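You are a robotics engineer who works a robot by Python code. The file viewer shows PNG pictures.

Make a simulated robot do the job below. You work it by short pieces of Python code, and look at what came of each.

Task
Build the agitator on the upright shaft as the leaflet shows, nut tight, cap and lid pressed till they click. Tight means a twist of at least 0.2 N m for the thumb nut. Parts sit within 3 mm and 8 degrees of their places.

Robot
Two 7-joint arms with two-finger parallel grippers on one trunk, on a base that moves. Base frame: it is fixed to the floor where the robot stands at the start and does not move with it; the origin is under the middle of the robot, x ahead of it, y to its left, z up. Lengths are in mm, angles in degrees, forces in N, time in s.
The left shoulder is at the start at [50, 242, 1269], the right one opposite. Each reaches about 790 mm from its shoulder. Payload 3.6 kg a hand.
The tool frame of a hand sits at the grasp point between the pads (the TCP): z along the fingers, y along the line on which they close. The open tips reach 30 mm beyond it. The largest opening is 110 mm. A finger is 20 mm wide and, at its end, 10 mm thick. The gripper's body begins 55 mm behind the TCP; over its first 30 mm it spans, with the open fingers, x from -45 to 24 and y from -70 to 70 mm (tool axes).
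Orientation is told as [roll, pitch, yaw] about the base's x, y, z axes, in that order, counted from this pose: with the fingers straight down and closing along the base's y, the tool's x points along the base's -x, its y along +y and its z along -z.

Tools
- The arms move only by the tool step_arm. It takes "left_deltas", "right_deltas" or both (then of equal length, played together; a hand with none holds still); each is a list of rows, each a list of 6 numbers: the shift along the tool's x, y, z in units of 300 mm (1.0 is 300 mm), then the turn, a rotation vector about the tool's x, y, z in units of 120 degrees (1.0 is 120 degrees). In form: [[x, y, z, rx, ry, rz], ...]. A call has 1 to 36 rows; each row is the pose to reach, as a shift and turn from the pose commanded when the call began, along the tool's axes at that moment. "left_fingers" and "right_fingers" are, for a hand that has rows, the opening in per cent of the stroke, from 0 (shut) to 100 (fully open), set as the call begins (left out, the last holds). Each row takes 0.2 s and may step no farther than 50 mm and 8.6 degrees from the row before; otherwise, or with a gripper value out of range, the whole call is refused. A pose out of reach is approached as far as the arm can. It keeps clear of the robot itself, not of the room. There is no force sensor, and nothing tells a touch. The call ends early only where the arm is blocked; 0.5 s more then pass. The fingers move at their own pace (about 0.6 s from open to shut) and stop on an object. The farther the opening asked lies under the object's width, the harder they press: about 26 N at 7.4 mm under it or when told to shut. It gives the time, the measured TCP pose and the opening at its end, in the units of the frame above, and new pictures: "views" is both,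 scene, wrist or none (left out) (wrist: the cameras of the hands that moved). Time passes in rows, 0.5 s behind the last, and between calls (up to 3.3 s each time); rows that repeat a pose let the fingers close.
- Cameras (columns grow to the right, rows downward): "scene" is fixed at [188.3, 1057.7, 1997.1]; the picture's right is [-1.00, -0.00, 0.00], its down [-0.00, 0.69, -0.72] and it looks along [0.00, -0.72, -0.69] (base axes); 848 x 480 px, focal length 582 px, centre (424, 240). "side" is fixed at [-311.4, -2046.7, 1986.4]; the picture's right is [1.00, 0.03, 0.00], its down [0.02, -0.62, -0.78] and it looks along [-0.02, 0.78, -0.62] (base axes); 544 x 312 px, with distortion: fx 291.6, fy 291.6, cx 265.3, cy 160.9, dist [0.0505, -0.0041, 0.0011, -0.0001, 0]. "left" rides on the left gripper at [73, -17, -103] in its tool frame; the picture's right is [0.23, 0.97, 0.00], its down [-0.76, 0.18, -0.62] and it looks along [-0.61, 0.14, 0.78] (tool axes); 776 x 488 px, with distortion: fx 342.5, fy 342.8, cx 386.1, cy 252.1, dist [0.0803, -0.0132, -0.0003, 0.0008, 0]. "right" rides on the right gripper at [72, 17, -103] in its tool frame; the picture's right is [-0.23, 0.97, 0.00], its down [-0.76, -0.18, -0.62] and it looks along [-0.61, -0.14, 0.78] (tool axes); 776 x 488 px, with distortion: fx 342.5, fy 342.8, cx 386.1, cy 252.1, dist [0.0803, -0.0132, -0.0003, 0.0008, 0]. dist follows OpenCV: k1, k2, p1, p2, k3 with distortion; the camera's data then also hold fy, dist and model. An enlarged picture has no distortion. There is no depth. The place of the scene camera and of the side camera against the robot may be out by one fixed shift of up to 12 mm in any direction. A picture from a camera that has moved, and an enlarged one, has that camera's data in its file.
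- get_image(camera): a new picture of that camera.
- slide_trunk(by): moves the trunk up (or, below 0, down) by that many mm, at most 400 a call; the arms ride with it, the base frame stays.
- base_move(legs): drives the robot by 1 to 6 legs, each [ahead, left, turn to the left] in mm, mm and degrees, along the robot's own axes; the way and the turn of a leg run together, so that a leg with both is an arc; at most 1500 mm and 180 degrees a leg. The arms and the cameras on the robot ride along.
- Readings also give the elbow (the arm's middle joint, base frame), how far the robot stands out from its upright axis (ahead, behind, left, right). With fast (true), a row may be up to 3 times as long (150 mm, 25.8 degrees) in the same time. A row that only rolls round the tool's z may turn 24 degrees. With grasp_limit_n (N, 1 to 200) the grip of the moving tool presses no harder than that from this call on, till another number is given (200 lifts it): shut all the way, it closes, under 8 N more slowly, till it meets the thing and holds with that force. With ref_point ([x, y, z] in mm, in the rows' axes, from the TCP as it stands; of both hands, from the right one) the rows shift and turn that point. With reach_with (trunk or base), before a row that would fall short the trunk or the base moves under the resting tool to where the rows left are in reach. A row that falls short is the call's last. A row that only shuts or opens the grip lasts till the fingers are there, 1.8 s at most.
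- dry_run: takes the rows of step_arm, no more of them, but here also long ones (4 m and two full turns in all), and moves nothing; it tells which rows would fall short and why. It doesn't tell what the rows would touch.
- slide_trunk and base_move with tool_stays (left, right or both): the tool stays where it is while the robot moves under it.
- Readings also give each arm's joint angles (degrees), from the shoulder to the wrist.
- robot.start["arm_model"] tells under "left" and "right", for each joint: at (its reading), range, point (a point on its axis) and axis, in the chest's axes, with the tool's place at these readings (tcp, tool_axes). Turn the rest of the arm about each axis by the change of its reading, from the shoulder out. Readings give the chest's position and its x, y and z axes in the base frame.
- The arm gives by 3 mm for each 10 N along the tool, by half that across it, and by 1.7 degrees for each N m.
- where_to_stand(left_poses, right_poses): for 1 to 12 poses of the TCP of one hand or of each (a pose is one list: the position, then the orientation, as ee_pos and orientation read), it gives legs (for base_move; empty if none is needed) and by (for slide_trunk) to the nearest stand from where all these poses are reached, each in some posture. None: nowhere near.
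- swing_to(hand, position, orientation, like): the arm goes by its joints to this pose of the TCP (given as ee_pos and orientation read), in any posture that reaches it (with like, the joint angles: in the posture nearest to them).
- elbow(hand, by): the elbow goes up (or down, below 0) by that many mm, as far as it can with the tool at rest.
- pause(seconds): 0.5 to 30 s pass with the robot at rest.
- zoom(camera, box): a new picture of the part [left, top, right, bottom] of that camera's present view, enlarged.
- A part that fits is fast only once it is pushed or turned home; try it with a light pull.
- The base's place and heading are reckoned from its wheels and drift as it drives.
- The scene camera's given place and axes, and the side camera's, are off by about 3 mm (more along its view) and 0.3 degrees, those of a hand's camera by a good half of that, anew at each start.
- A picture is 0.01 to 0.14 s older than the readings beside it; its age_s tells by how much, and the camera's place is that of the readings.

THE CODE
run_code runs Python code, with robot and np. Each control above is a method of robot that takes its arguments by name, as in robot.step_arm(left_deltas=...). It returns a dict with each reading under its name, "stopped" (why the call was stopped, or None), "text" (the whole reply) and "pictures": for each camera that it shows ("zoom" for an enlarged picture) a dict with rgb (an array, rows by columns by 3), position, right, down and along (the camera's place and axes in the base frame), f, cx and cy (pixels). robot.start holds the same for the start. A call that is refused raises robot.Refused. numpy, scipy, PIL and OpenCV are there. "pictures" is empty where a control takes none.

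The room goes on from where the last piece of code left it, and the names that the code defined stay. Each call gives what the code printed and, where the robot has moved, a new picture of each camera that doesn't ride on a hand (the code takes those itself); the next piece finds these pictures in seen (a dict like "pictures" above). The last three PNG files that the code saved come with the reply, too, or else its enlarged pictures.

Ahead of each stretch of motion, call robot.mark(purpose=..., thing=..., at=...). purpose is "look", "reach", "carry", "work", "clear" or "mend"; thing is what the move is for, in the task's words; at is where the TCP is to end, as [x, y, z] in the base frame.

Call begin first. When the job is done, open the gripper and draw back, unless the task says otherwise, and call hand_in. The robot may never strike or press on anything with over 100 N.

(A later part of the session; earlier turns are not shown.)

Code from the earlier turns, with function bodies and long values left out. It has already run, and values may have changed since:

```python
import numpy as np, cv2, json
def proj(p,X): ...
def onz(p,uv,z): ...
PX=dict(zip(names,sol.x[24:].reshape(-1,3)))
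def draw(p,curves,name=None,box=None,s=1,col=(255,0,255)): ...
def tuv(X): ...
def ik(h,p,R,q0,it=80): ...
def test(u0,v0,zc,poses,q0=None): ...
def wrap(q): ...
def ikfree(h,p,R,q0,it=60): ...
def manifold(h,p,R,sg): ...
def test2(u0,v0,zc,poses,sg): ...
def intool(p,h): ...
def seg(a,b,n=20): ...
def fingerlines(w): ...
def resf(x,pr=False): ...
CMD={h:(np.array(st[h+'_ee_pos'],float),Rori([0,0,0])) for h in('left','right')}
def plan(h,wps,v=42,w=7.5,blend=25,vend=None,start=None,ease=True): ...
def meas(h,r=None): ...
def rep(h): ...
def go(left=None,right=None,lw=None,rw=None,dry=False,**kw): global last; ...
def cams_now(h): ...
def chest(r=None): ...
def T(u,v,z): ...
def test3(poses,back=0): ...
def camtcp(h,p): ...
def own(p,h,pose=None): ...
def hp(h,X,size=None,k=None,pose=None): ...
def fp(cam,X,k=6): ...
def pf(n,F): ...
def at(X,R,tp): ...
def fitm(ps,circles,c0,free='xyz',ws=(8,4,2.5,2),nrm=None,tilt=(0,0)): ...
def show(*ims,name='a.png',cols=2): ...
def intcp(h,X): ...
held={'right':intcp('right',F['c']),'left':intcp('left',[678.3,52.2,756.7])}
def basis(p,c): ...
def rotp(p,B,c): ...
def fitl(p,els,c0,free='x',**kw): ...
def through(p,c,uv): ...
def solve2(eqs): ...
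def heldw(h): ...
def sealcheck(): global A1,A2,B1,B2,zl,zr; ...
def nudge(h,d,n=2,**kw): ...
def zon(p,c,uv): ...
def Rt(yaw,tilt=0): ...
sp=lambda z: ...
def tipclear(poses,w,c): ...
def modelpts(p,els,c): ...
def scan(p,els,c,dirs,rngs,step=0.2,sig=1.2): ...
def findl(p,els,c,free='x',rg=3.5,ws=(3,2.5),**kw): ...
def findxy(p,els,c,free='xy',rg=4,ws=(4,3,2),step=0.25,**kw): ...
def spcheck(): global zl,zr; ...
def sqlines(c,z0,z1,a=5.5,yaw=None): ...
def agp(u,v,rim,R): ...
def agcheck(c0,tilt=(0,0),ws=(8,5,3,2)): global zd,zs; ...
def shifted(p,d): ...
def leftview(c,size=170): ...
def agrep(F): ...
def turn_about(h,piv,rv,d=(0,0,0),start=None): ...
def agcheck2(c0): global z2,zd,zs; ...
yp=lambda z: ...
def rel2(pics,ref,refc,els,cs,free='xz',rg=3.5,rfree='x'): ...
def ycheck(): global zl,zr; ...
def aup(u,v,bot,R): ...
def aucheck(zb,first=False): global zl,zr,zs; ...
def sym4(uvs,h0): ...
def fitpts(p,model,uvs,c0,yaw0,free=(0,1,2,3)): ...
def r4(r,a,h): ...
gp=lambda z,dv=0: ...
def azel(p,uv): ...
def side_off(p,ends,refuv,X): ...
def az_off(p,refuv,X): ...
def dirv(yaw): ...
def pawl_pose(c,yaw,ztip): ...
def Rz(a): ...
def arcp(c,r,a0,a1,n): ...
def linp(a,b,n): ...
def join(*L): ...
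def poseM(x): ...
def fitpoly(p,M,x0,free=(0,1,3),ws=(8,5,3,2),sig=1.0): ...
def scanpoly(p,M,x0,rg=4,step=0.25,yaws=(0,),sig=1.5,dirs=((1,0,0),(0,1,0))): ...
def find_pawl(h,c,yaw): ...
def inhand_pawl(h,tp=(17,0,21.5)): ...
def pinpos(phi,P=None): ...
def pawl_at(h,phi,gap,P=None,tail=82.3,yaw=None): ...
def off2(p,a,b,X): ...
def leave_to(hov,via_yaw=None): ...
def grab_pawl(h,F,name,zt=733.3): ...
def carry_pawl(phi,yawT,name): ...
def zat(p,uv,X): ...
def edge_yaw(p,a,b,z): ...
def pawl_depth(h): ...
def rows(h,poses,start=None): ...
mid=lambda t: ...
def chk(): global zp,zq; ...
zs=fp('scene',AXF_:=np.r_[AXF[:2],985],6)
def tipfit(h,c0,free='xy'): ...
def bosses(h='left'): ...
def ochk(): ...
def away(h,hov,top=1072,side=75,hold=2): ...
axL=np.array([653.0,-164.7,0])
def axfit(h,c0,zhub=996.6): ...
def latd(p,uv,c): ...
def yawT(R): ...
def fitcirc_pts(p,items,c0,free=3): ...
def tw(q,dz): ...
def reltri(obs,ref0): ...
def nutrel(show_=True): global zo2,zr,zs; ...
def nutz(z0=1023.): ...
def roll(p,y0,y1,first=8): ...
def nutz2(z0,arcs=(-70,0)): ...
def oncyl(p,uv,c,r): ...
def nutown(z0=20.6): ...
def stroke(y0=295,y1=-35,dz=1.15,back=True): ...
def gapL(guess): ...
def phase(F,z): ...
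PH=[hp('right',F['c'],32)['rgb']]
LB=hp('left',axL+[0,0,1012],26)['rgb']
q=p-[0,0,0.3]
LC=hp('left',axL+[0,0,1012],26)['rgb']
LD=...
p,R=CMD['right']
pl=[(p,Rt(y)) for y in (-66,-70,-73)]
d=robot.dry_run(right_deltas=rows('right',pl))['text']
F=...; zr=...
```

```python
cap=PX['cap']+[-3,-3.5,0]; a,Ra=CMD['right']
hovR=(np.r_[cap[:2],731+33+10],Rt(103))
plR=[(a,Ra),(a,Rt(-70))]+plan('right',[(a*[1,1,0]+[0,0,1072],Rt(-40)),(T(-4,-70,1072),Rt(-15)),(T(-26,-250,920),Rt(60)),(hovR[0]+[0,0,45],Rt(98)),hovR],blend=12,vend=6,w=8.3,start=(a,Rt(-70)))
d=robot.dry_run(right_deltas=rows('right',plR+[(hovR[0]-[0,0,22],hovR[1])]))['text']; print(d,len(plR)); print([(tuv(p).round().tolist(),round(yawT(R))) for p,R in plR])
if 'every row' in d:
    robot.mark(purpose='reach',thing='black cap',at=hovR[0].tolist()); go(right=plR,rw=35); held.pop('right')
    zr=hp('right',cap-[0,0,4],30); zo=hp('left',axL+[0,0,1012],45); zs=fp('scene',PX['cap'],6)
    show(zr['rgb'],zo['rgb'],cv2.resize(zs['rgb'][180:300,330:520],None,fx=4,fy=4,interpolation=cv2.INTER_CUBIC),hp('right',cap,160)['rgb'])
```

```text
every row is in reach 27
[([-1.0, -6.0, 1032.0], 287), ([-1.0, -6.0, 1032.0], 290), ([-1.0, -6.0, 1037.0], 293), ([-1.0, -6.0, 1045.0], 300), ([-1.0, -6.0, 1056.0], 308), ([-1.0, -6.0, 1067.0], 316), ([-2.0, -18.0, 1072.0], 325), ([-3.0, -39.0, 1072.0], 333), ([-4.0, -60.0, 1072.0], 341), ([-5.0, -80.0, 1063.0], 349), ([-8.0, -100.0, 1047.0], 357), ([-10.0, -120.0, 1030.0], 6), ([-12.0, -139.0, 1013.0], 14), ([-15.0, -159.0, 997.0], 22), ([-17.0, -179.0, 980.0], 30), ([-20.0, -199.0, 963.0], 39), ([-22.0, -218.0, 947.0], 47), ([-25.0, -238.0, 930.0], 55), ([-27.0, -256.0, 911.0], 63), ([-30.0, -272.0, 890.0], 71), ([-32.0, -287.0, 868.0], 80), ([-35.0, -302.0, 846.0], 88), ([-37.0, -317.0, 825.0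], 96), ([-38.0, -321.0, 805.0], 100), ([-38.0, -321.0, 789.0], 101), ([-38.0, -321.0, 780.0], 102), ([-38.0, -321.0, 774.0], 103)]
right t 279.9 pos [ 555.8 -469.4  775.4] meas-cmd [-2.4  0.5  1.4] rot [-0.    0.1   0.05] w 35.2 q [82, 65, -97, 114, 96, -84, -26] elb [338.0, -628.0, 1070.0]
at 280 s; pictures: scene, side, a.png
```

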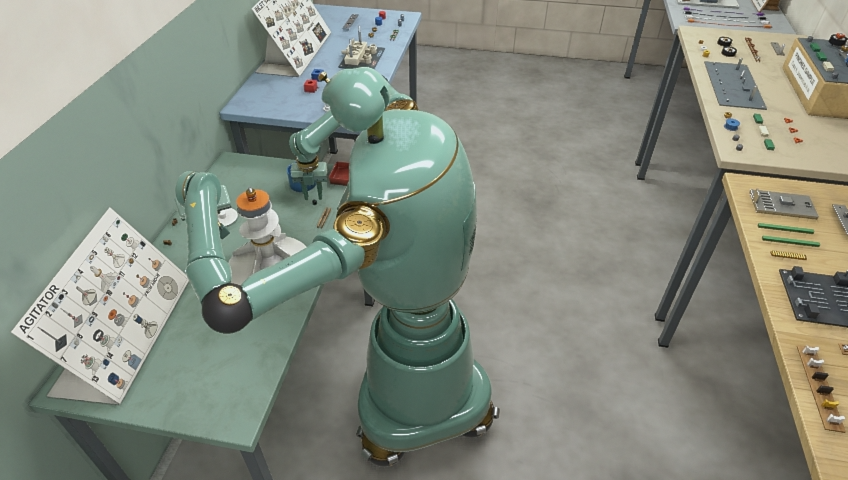

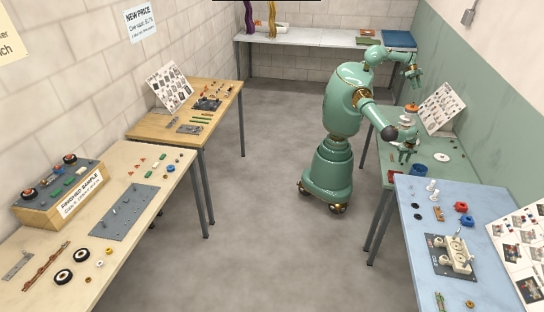

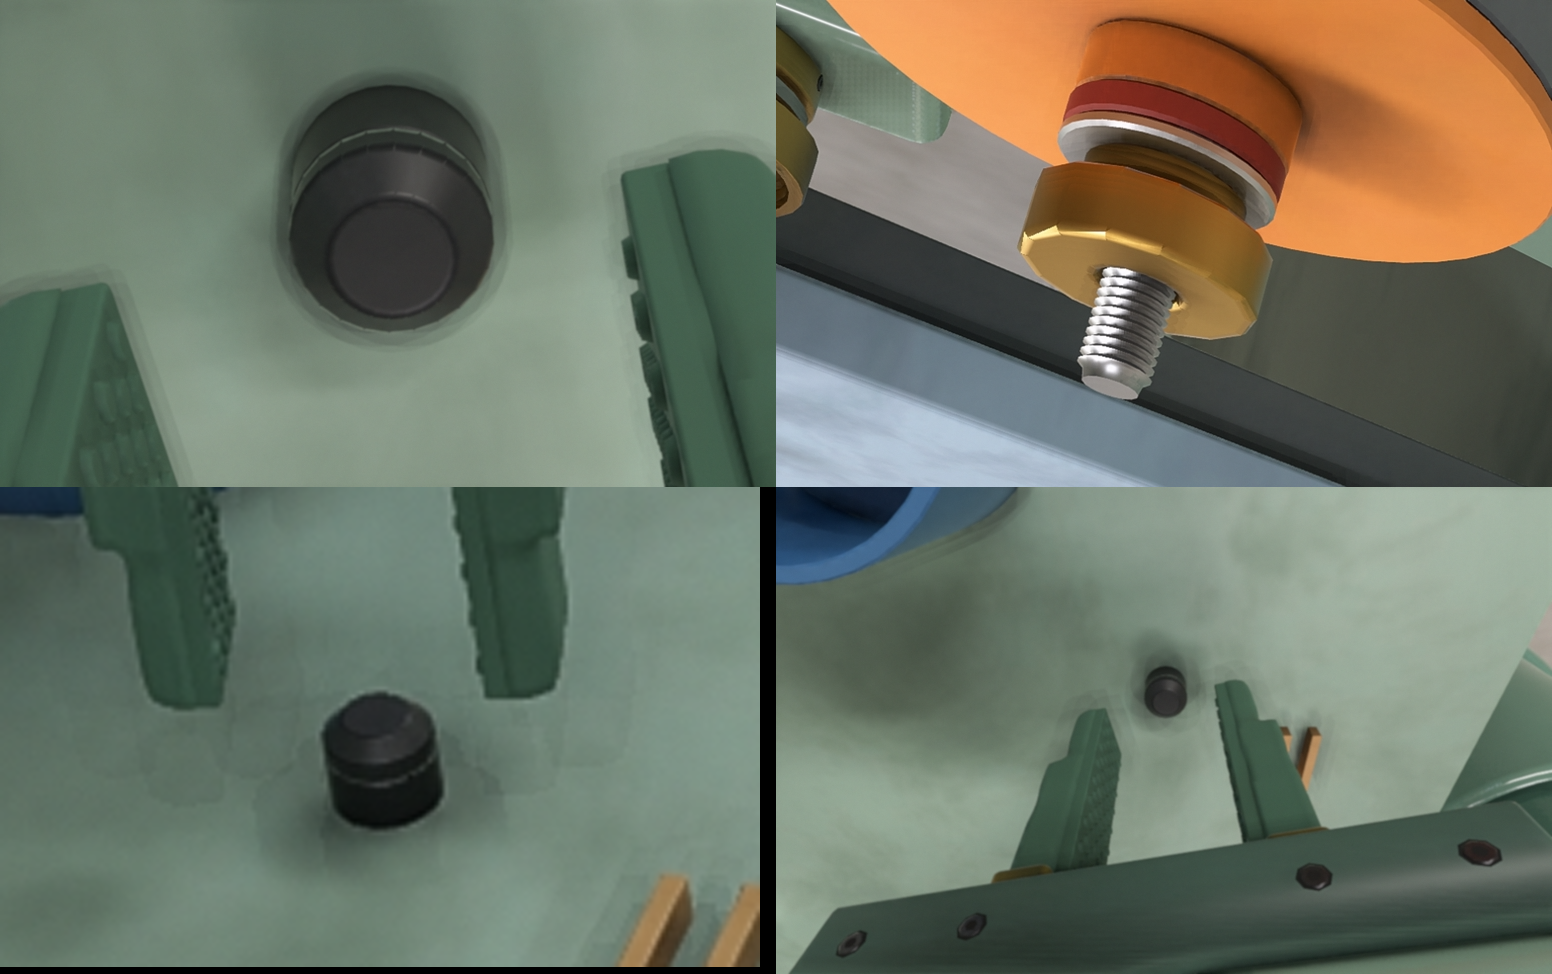

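```python
c0=onz(zr,(391,237),729.3)
F=findxy(zr,[dict(r=7.1,arcs=[(95,265)],fr=1),dict(r=7.1,dz=-11,arcs=[(-70,70)],fz=1),dict(r=7.1,side=(-10,-4),fr=1),dict(r=4.3,dz=3,fr=1,fz=1),dict(r=7.1,dz=-3,arcs=[(-70,70)],fz=1)],c0,'xy',rg=1,step=0.1,ws=(5,3,2)); pf('cap',F)
c1=onz(zs,(330+381/4,180+(737-487)/4),730)
Fs=findl(zs,[dict(r=7.1,arcs=[(100,260)],fr=1),dict(r=7.1,dz=-11,arcs=[(-70,70)],fz=1),dict(r=7.1,side=(-10,-2),fr=1)],c1,'xz',rg=1); pf('cap scene',Fs)
show(draw(zr,F['curves']),cv2.resize(draw(zs,Fs['curves'])[180:300,330:520],None,fx=4,fy=4,interpolation=cv2.INTER_CUBIC))
```

```text
cap c [ 557.65 -470.76  729.3 ] tilt [0. 0.] r,dz [[5.83, 0.0], [7.1, -14.9], [7.2, 0.0], [4.56, 0.64], [7.1, -6.32]] med 0.51 inl 188 / 222
cap scene c [ 560.98 -464.81  732.18] tilt [0. 0.] r,dz [[7.28, 0.0], [7.1, -12.87], [7.82, 0.0]] med 0.24 inl 229 / 230
at 280 s; pictures: a.png
```

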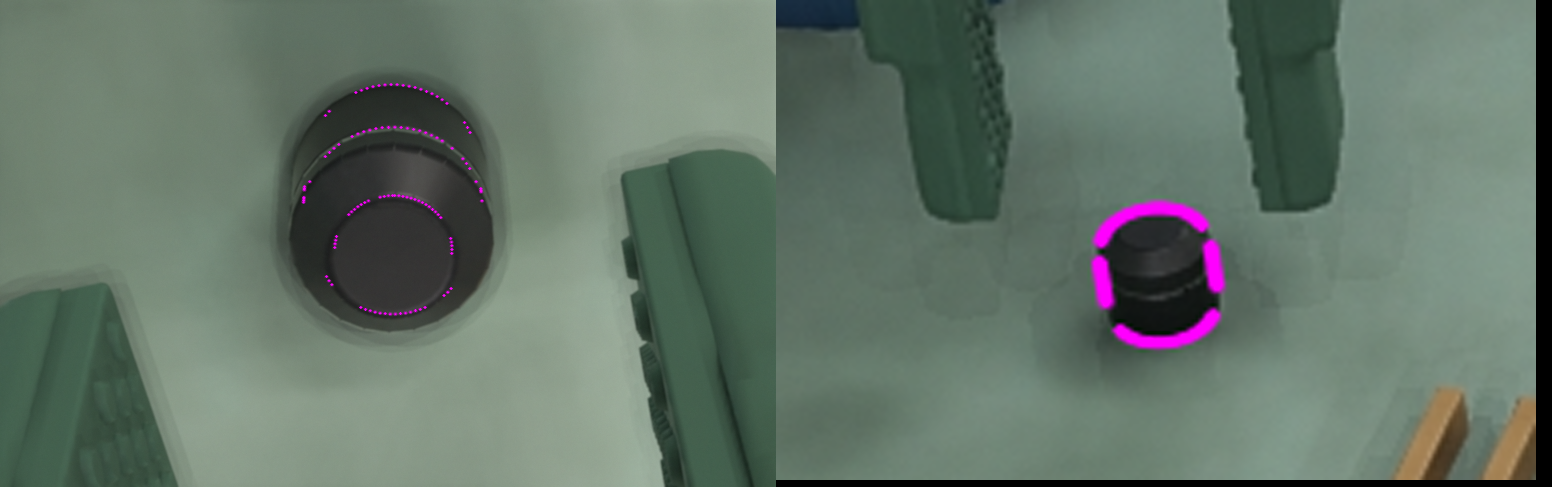

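```python
for zz in (727,728,729):
    P=np.array([onz(zr,uv,zz) for uv in [(290,237),(494,235),(391,145),(390,331)]]); c=P.mean(0); r_=np.linalg.norm(P-c,axis=1)
    print(c,r_.round(2),'bottom',oncyl(zr,(390,85),c,r_.mean()),'groove',oncyl(zr,(391,129),c,r_.mean()),'top',zat(zr,(392,257),c).round(2))
```

```text
[ 557.84 -470.34  727.  ] [8.   8.12 7.77 8.18] bottom 715.76 groove 724.56 top 730.24
[ 557.76 -470.82  728.  ] [7.95 8.07 7.71 8.13] bottom 716.84 groove 725.57 top 731.22
[ 557.67 -471.29  729.  ] [7.89 8.01 7.66 8.07] bottom 717.91 groove 726.59 top 732.2
at 280 s; pictures: none, as the robot has not moved
```

```python
CAP=np.array([557.75,-470.9,728.2]); R=CMD['right'][1]; gR=at(CAP,R,[-1,0,24.1])
robot.mark(purpose='reach',thing='black cap',at=gR[0].tolist())
go(right=plan('right',[(gR[0]+[0,0,10],R),gR],v=8,vend=2.5,blend=3),rw=26)
CAPM=[dict(r=8.0,arcs=[(120,240)]),dict(r=8.0,dz=-11.2,arcs=[(-70,70)])]
zr=hp('right',CAP-[0,0,2],32); F=findxy(zr,CAPM,CAP,'xy',rg=2.5,step=0.1,ws=(5,3,2)); t=intcp('right',F['c']); print(t,F['med']); ims=[draw(zr,F['curves'])]
if abs(t[0]+1)<2 and abs(t[1])<2.5:
    go(right=[CMD['right']],rw=0)
    zr=hp('right',CAP-[0,0,2],32); F=findxy(zr,CAPM,F['c'],'xyz',rg=2.5,step=0.1,ws=(5,3,2)); held['right']=intcp('right',F['c']); print(held,F['med']); ims.append(draw(zr,F['curves']))
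zs=fp('scene',PX['cap'],6)
show(*ims,cv2.resize(zs['rgb'][180:300,330:520],None,fx=4,fy=4,interpolation=cv2.INTER_CUBIC))
```

```text
right t 281.3 pos [ 556.4 -471.4  753.6] meas-cmd [-1.4  0.5  1.3] rot [-0.    0.1   0.05] w 26.1 q [79, 64, -97, 112, 93, -82, -28] elb [337.0, -625.0, 1060.0]
[-1.07 -0.33 24.1 ] 0.46
right t 281.8 pos [ 556.7 -471.4  753.3] meas-cmd [-1.1  0.5  1. ] rot [-0.01  0.2   0.05] w 15.1 q [79, 64, -97, 111, 93, -82, -28] elb [337.0, -625.0, 1060.0]
{'right': array([-1.68, -0.05, 23.93])} 0.24
at 282 s; pictures: scene, side, a.png
```

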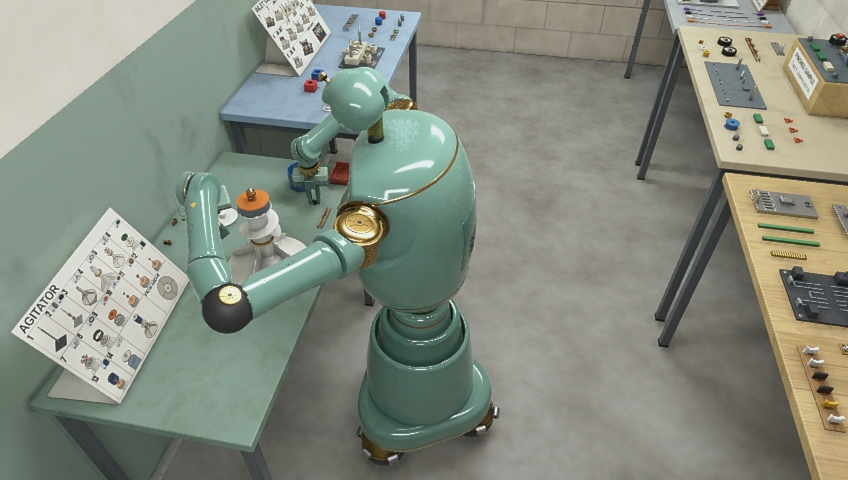

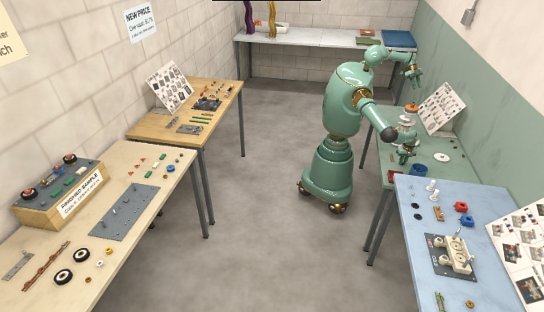

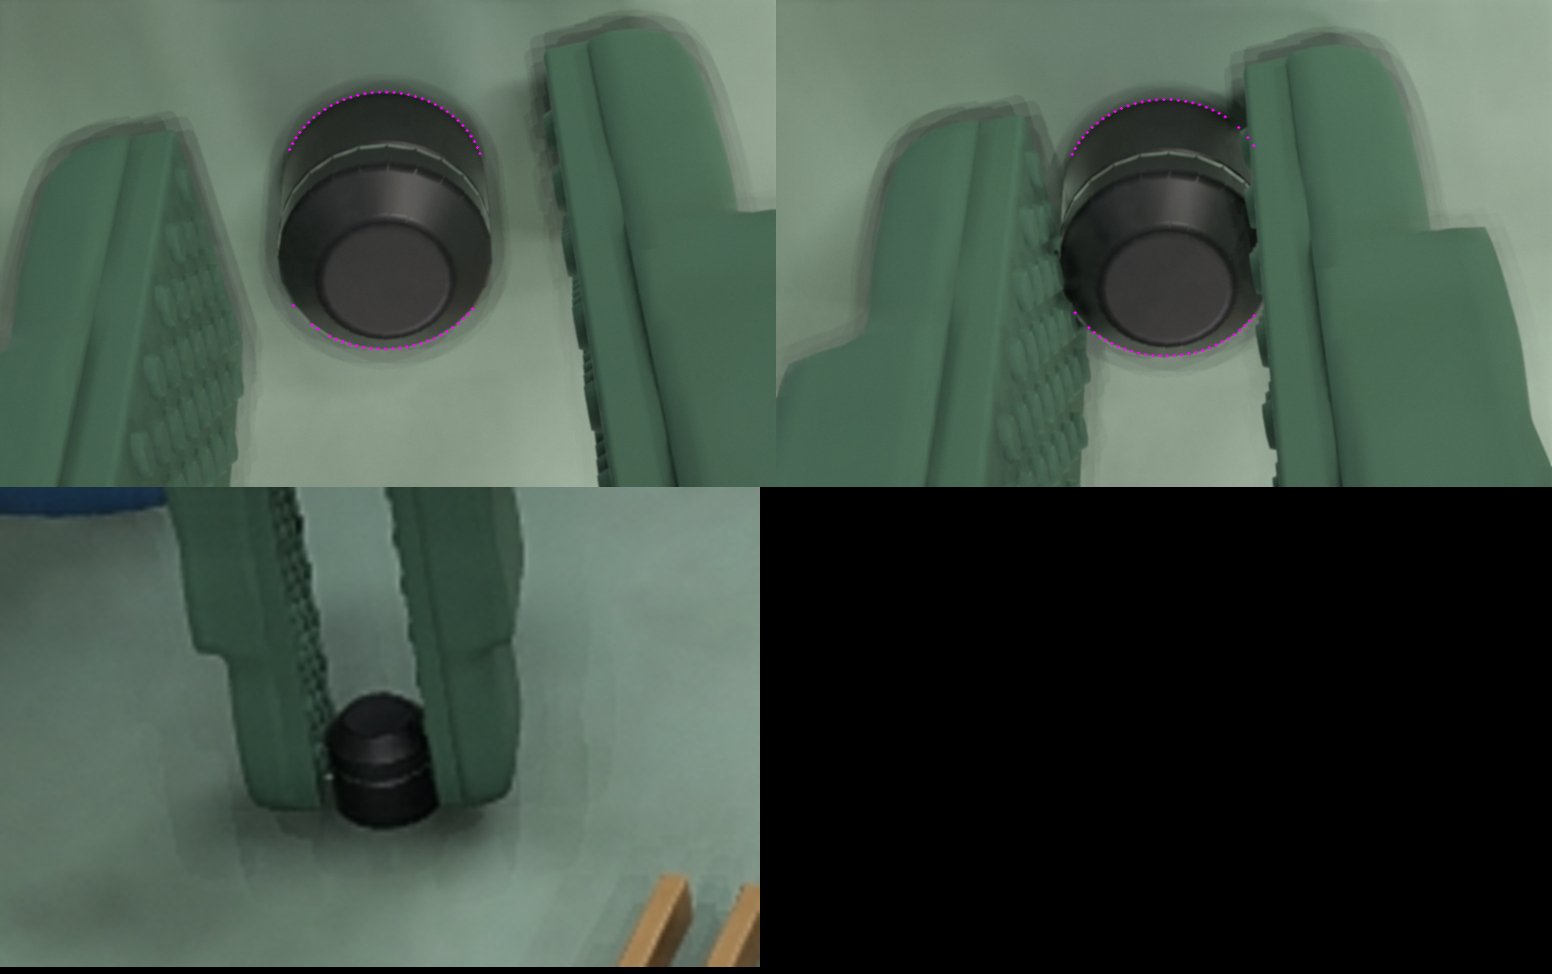

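```python
b,Rb=CMD['right']
tgR=(np.array([652.0,-166.0,1065.0])-Rb@np.array([-0.6,0,0]),Rb)
plR=plan('right',[(b+[0,0,45],Rb),(T(-15,-190,975),Rb),(T(-3,-60,1074),Rb),(tgR[0]*[1,1,0]+[0,0,1074],Rb),tgR],blend=10,vend=4)
d=robot.dry_run(right_deltas=rows('right',plR+[(tgR[0]-[0,0,25],Rb)]))['text']; print(d)
if 'every row' in d:
    robot.mark(purpose='carry',thing='black cap',at=tgR[0].tolist()); go(right=plR)
    zr=hp('right',heldw('right')-[0,0,14],45); F=findxy(zr,CAPM,heldw('right'),'xy',rg=2.5,step=0.1,ws=(5,3,2)); print(intcp('right',F['c']),F['med'])
    zo=hp('left',axL+[0,0,1030],45); zs=fp('scene',AXF_+[0,0,45],6)
    show(draw(zr,F['curves']),zo['rgb'],cv2.resize(zs['rgb'][170:320,340:500],None,fx=3.2,fy=3.2,interpolation=cv2.INTER_CUBIC))
```

```text
every row is in reach
right t 285.3 pos [ 649.6 -166.9 1066.5] meas-cmd [-2.4 -0.3  1.5] rot [-0.    0.1   0.05] w 15.1 q [123, 12, -92, 92, 147, -111, 12] elb [520.0, -426.0, 1243.0]
[-1.78 -0.07 23.93] 0.26
at 285 s; pictures: scene, side, a.png
```

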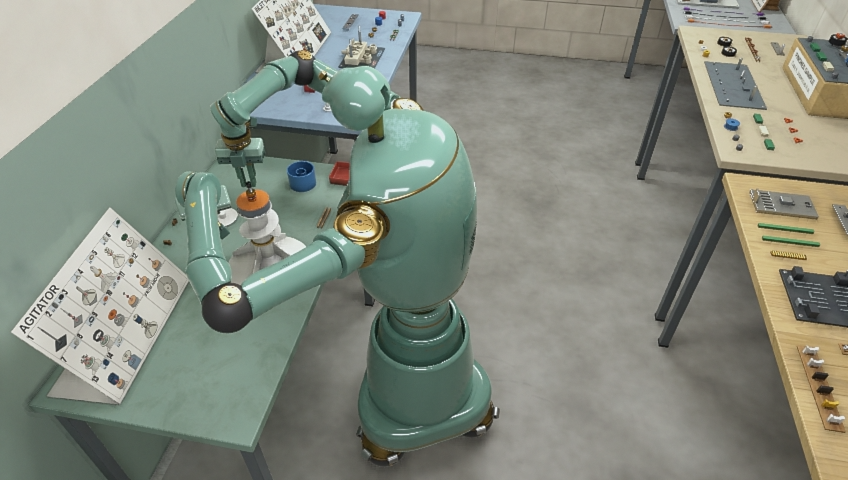

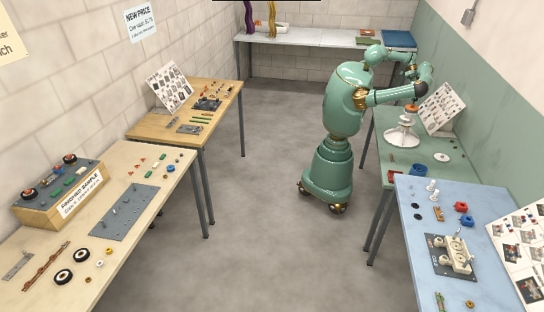

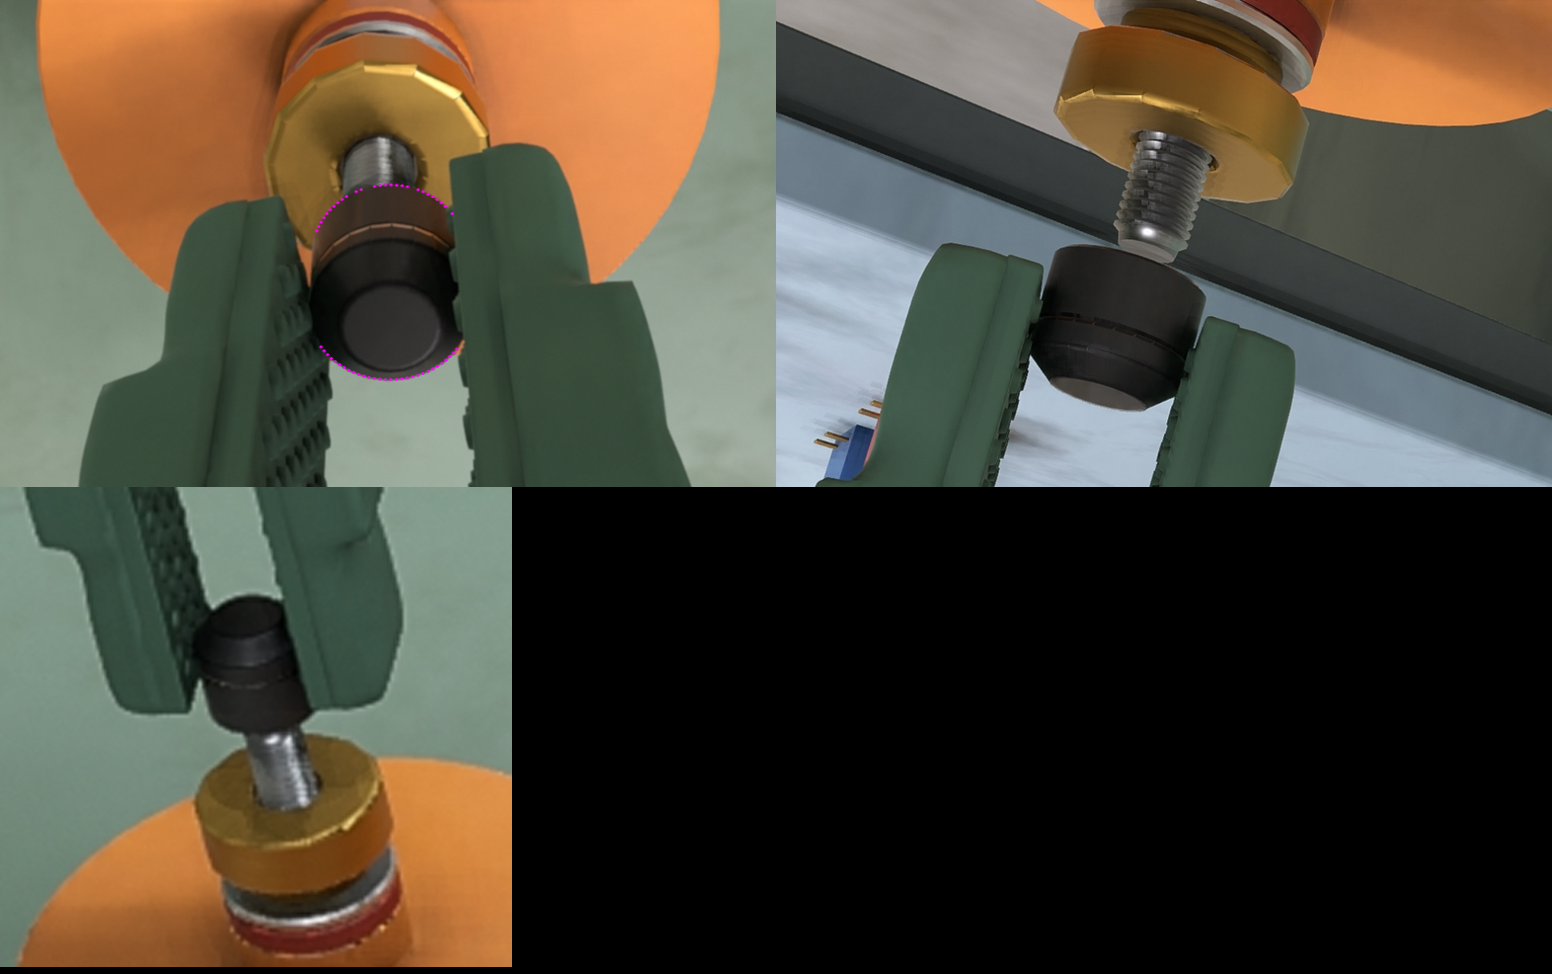

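```python
def caprel(zc=1036.5,dx=-0.8):
    global zo,zr
    R=CMD['right'][1]
    zo=hp('left',axL+[0,0,1030],45); zr=hp('right',heldw('right')-[0,0,14],45)
    nL=findl(zo,[dict(r=12.75,dz=-8.95,arcs=[(-70,70)]),dict(r=12.75,side=(-8,-1.5))],np.r_[652.3,-164.7,1018],'xz',rg=1.5)
    cL=findl(zo,[dict(r=7.95,arcs=[(-75,75)]),dict(r=7.95,side=(0.5,3)),dict(r=4.8,dz=14.4,arcs=[(110,250)])],np.r_[652.3+dx,-164.7,zc],'xz',rg=2)
    F=findxy(zr,CAPM,heldw('right'),'xy',rg=2.5,step=0.1,ws=(5,3,2))
    nR=findxy(zr,[dict(r=12.8,dz=-0.6,arcs=[(-85,85)]),dict(r=12.8,dz=-8.95,arcs=[(-60,60)])],np.array([652,-165.5,1013.5]),'xy',rg=2.5,step=0.1,ws=(5,3,3))
    obs=[(zo,proj(zo,nL['c'])[0],proj(zo,cL['c'])[0]),(zr,proj(zr,nR['c'])[0],proj(zr,F['c']-[0,0,11.2])[0])]
    d,e=reltri(obs,np.array([652,-165.5,1013.5])); print('cap foot - nut top',d,'tool',R.T@d,e,'| left only',cL['c']-nL['c'],'| in hand',intcp('right',F['c']),nL['med'],cL['med'],nR['med'])
    show(draw(zo,nL['curves']+cL['curves']),draw(zr,F['curves']+nR['curves'])); return d,nL,cL
d,nL,cL=caprel()
print('tip',latd(zo,(1147-776,250),nL['c']),'nut top z',nL['c'][2])
```

```text
cap foot - nut top [-1.01  1.11 16.99] tool [ -1.15   0.96 -16.99] [0.06, 0.06] | left only [-0.9 -0.  16.5] | in hand [-1.77 -0.07 23.93] 0.85 0.36 0.89
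tip (np.float64(-0.07970714619463415), np.float64(1031.0399478490035)) nut top z 1018.517378155454
at 285 s; pictures: a.png
```

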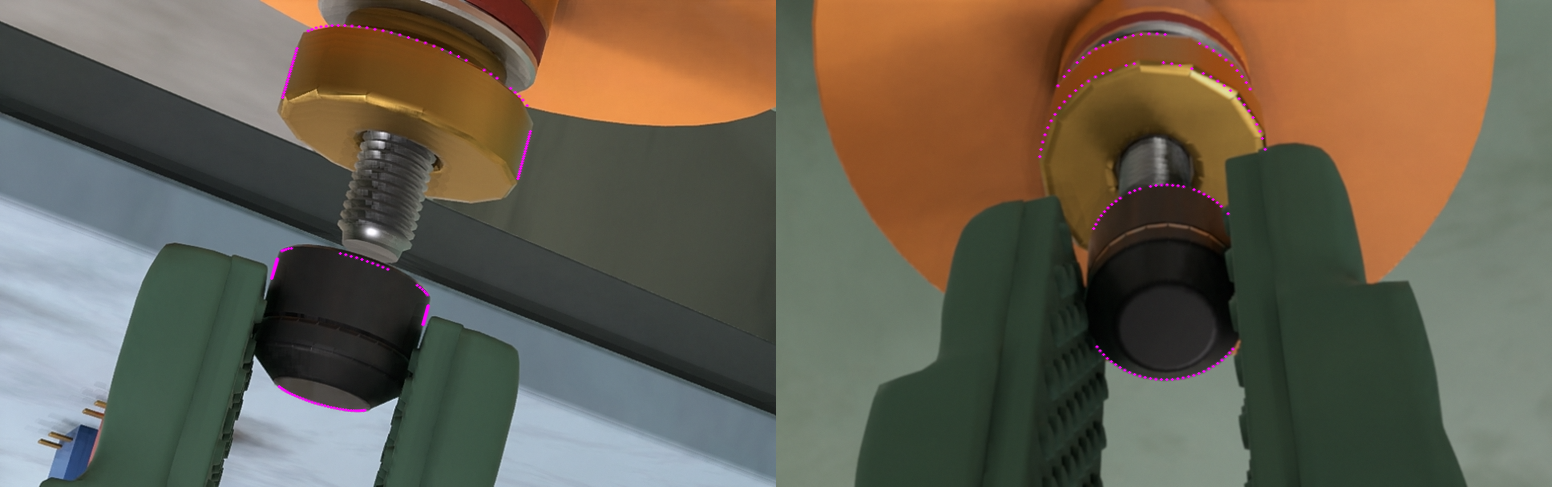

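```python
p,R=CMD['right']; d=R@np.array([1.35,-0.95,0])
go(right=[(p+d*0.6-[0,0,0.8],R),(p+d-[0,0,1.8],R),(p+d-[0,0,2.5],R)])
def caprel(zc=1036.5,dx=0):
    global zo,zr
    R=CMD['right'][1]
    zo=hp('left',axL+[0,0,1030],45); zr=hp('right',heldw('right')-[0,0,10],45)
    nL=findl(zo,[dict(r=12.75,dz=-8.95,arcs=[(-70,70)]),dict(r=12.75,side=(-8,-1.5))],np.r_[652.3,-164.7,1018.5],'xz',rg=1.0)
    cL=findl(zo,[dict(r=7.95,arcs=[(-75,75)]),dict(r=7.95,side=(0.8,3)),dict(r=4.8,dz=15.1,arcs=[(110,250)])],np.r_[652.3+dx,-164.7,zc],'xz',rg=2.5)
    F=findxy(zr,CAPM,heldw('right'),'xy',rg=2.5,step=0.1,ws=(5,3,2))
    nR=findxy(zr,[dict(r=12.8,dz=-0.6,arcs=[(-85,85)]),dict(r=12.8,dz=-8.95,arcs=[(-60,60)])],np.array([652.3,-166,1013.5]),'xy',rg=3,step=0.1,ws=(5,3,3))
    obs=[(zo,proj(zo,nL['c'])[0],proj(zo,cL['c'])[0]),(zr,proj(zr,nR['c'])[0],proj(zr,F['c']-[0,0,11.2])[0])]
    d,e=reltri(obs,np.array([652,-165.5,1013.5])); print('cap foot - nut top',d,'tool',R.T@d,e,'| left only',cL['c']-nL['c'],'| in hand',intcp('right',F['c']),nL['med'],cL['med'],nR['med'])
    show(draw(zo,nL['curves']+cL['curves']),draw(zr,F['curves']+nR['curves'])); return d,nL,cL
d,nL,cL=caprel(1032)
```

```text
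right t 286.0 pos [ 651.4 -167.3 1064.8] meas-cmd [-1.6  0.6  2.3] rot [-0.01  0.2   0.05] w 15.1 q [123, 12, -93, 92, 147, -111, 12] elb [523.0, -425.0, 1239.0]
cap foot - nut top [-0.41 -0.07 14.52] tool [  0.05   0.42 -14.52] [0.02, 0.02] | left only [-0.39 -0.01 14.41] | in hand [-1.79 -0.09 23.93] 0.85 0.26 0.79
at 286 s; pictures: scene, side, a.png
```

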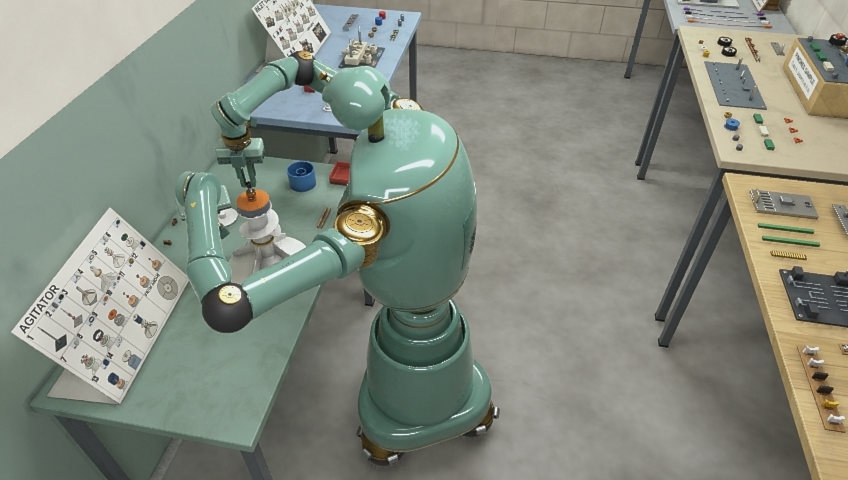

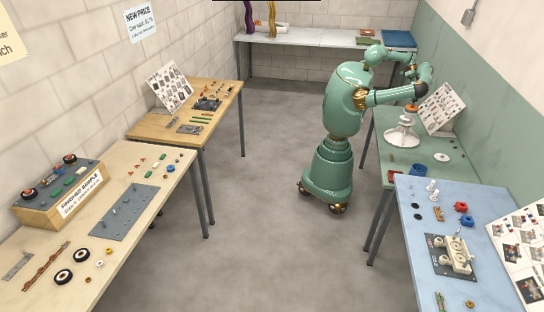

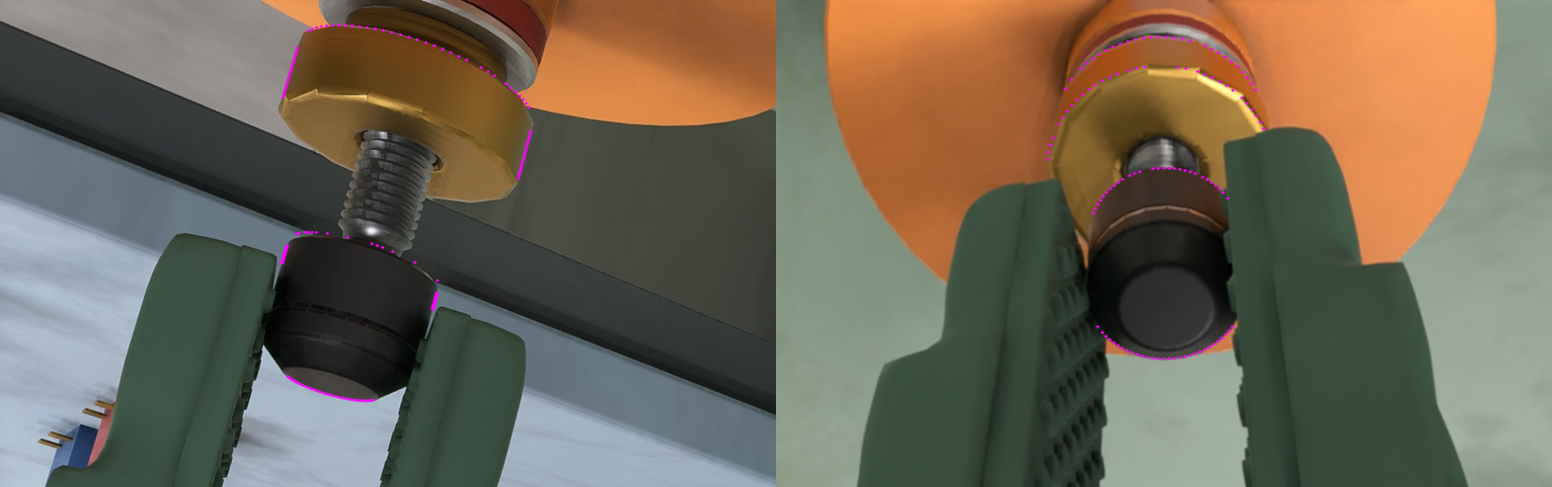

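```python
p,R=CMD['right']; d=R@np.array([0,-0.35,0]); CP0=p+d
robot.mark(purpose='work',thing='black cap',at=(CP0-[0,0,13]).tolist())
go(right=[(CP0-[0,0,k],R) for k in (1.2,3,5,7.5,10,12,13)])
d,nL,cL=caprel(1024)
```

```text
right t 287.7 pos [ 650.7 -167.9 1055. ] meas-cmd [-2.7 -0.   5.5] rot [0.1  0.   0.05] w 15.1 q [122, 12, -93, 93, 145, -110, 12] elb [523.0, -426.0, 1234.0]
cap foot - nut top [-0.05 -0.05  3.47] tool [ 0.05  0.06 -3.47] [0.03, 0.03] | left only [-0.03 -0.    3.46] | in hand [-1.74 -0.1  23.93] 0.81 0.27 0.82
at 288 s; pictures: scene, side, a.png
```

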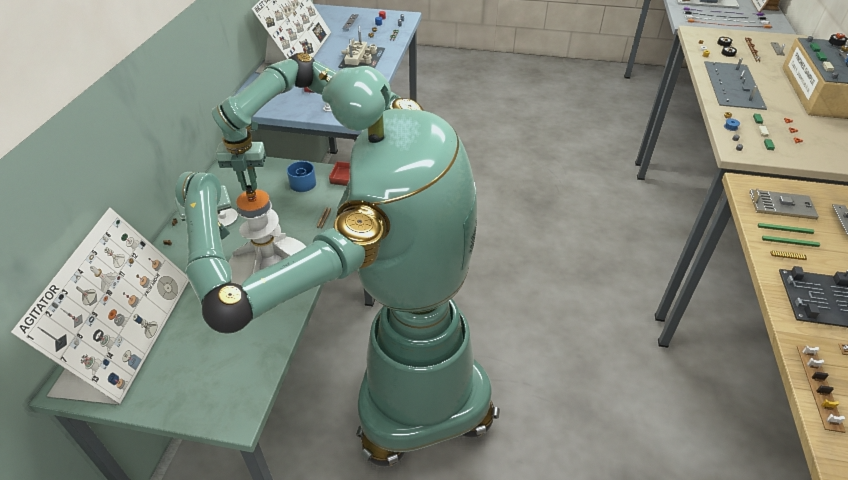

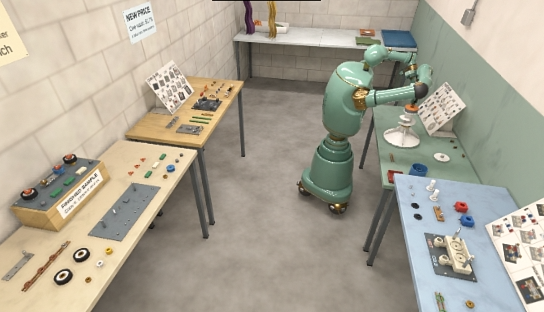

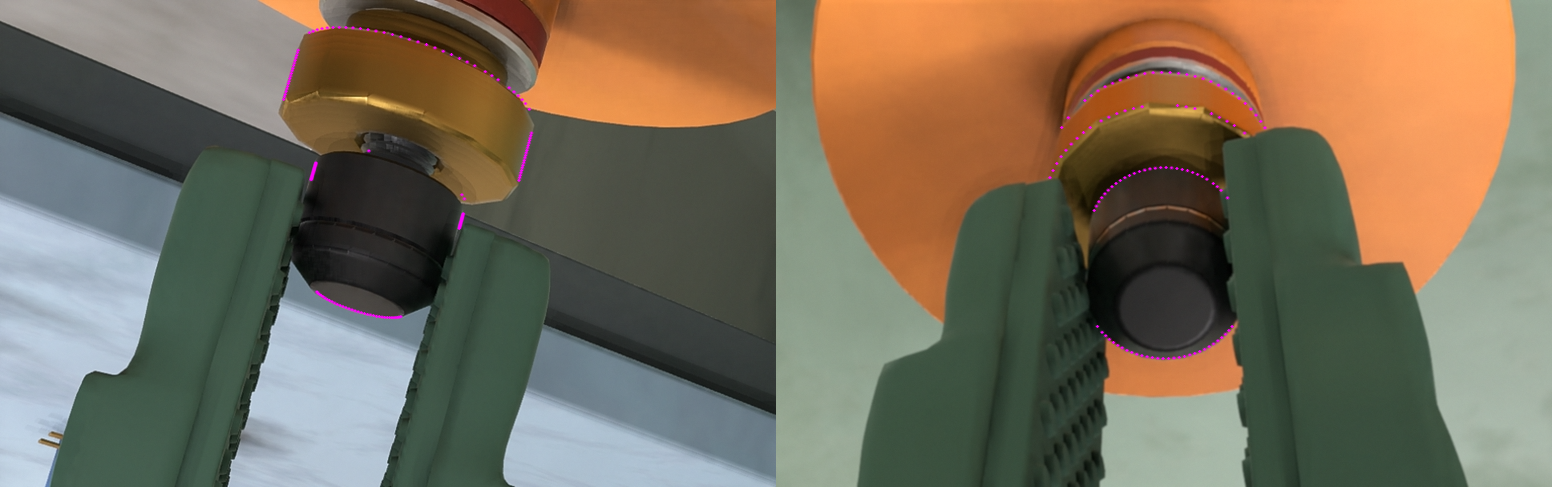

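```python
R=CMD['right'][1]
go(right=[(CP0-[0,0,k],R) for k in (15,17.5,19)])
d,nL,cL=caprel(1022)
```

```text
right t 288.4 pos [ 650.5 -168.  1054.8] meas-cmd [-2.9 -0.1 11.3] rot [ 0.32 -0.39 -0.05] w 15.2 q [121, 12, -93, 93, 145, -110, 12] elb [525.0, -426.0, 1232.0]
cap foot - nut top [-0.41 -4.41  1.78] tool [ 4.39  0.6  -1.78] [0.58, 0.58] | left only [-0.01 -0.    3.4 ] | in hand [-1.79 -0.11 23.93] 0.79 0.27 0.87
at 288 s; pictures: scene, side, a.png
```

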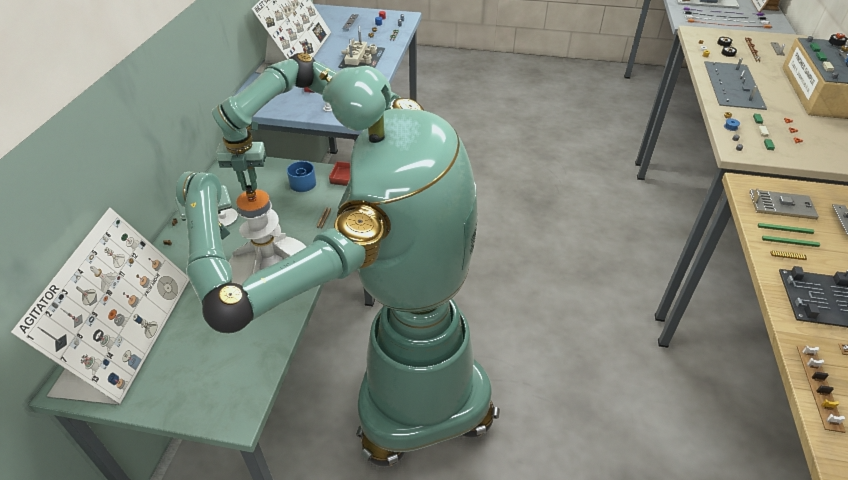

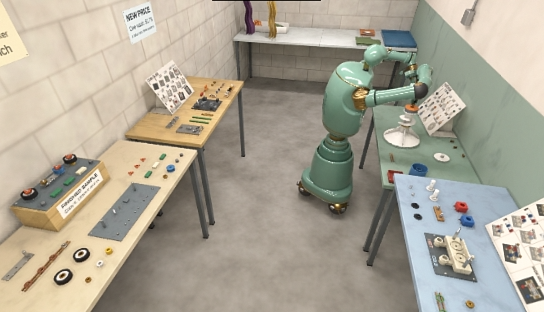

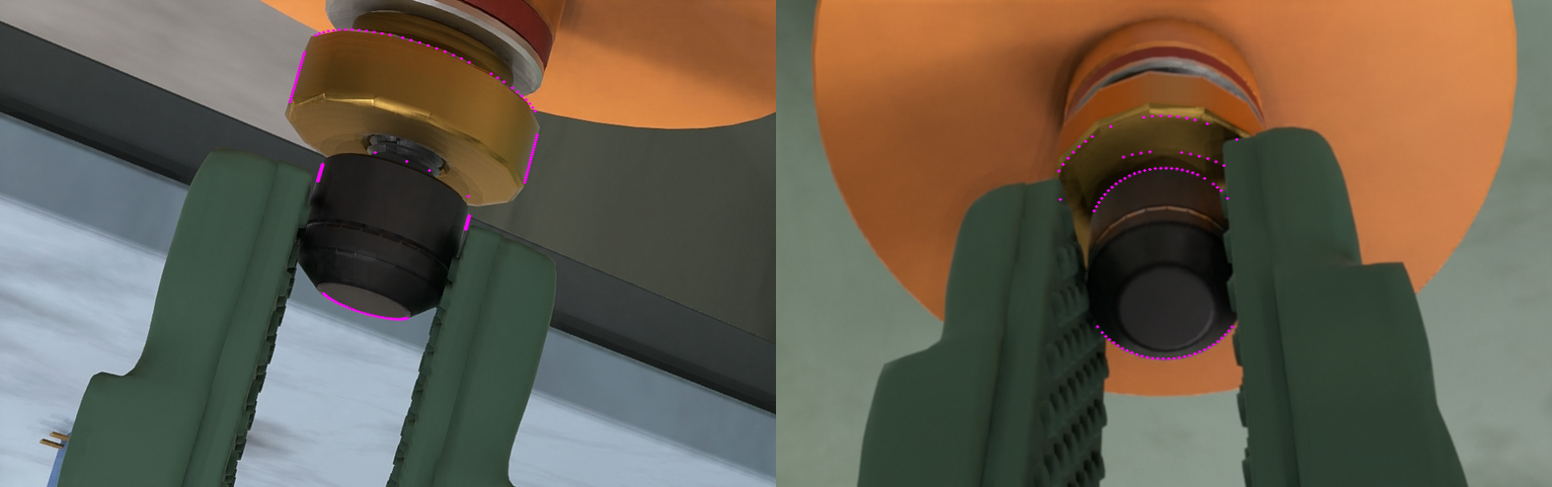

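```python
R=CMD['right'][1]
go(right=[(CP0-[0,0,k],R) for k in (15,11,9)])
d,nL,cL=caprel(1022)
```

```text
right t 289.2 pos [ 650.8 -168.  1054.7] meas-cmd [-2.6 -0.1  1.2] rot [0.2  0.01 0.05] w 15.1 q [122, 12, -93, 93, 145, -110, 12] elb [521.0, -428.0, 1232.0]
cap foot - nut top [0.02 0.45 3.61] tool [-0.45 -0.04 -3.61] [0.06, 0.06] | left only [-0.02 -0.    3.41] | in hand [-1.87 -0.15 23.93] 0.71 0.38 0.65
at 289 s; pictures: scene, side, a.png
```

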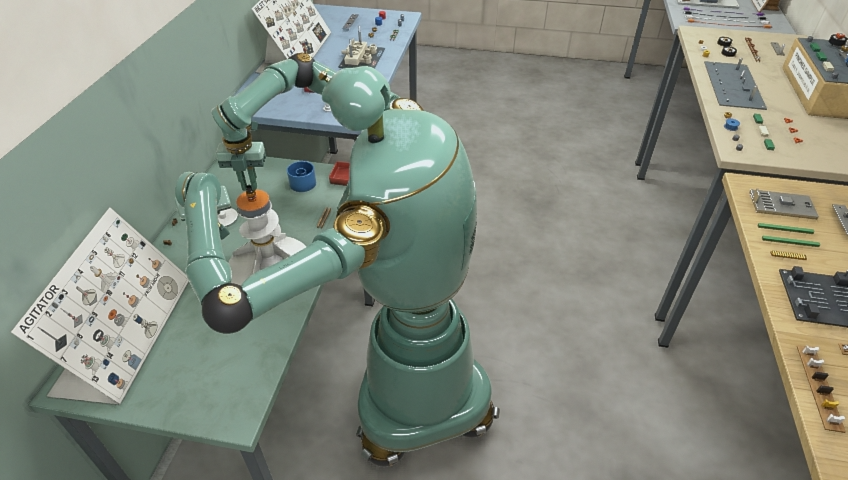

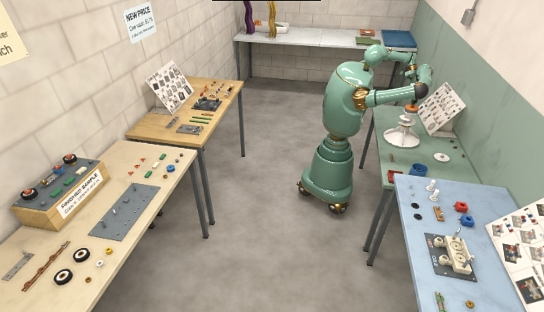

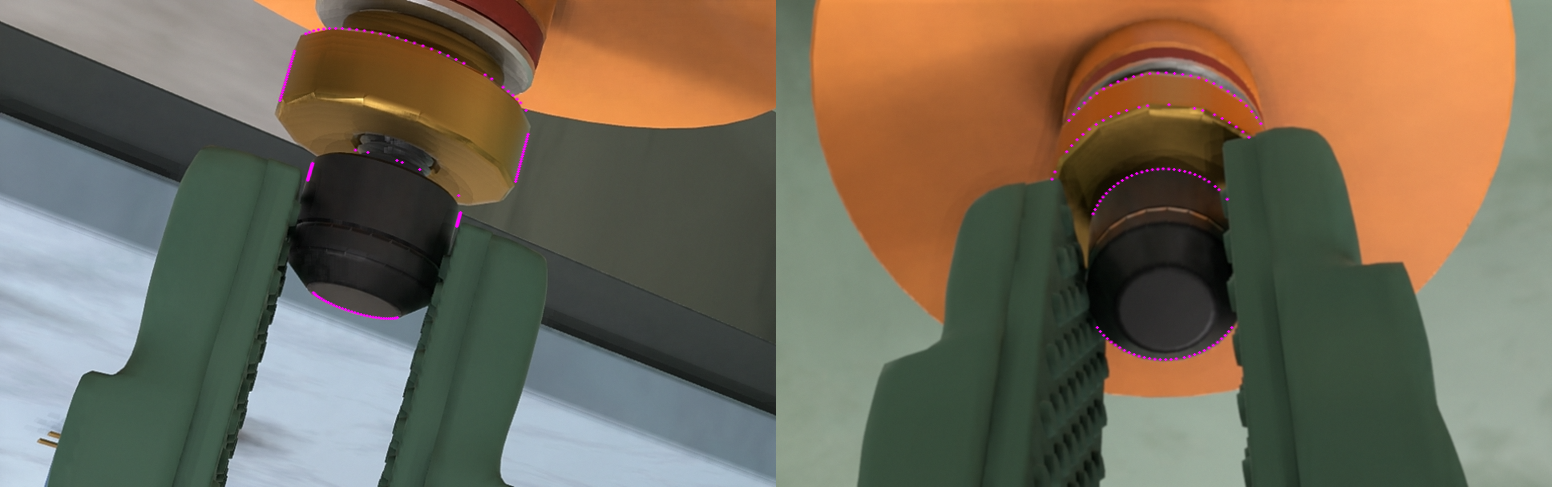

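```python
go(right=[(CP0-[0,0,k],R) for k in (8,7)])
d,nL,cL=caprel(1022.5)
```

```text
right t 289.8 pos [ 650.8 -168.  1054.8] meas-cmd [-2.6 -0.1 -0.7] rot [0.2  0.11 0.05] w 15.1 q [122, 12, -93, 93, 145, -110, 12] elb [521.0, -428.0, 1232.0]
cap foot - nut top [0.03 0.64 3.7 ] tool [-0.63 -0.05 -3.7 ] [0.06, 0.06] | left only [-0.01 -0.    3.44] | in hand [-1.87 -0.15 23.93] 0.66 0.29 0.56
at 290 s; pictures: scene, side, a.png
```

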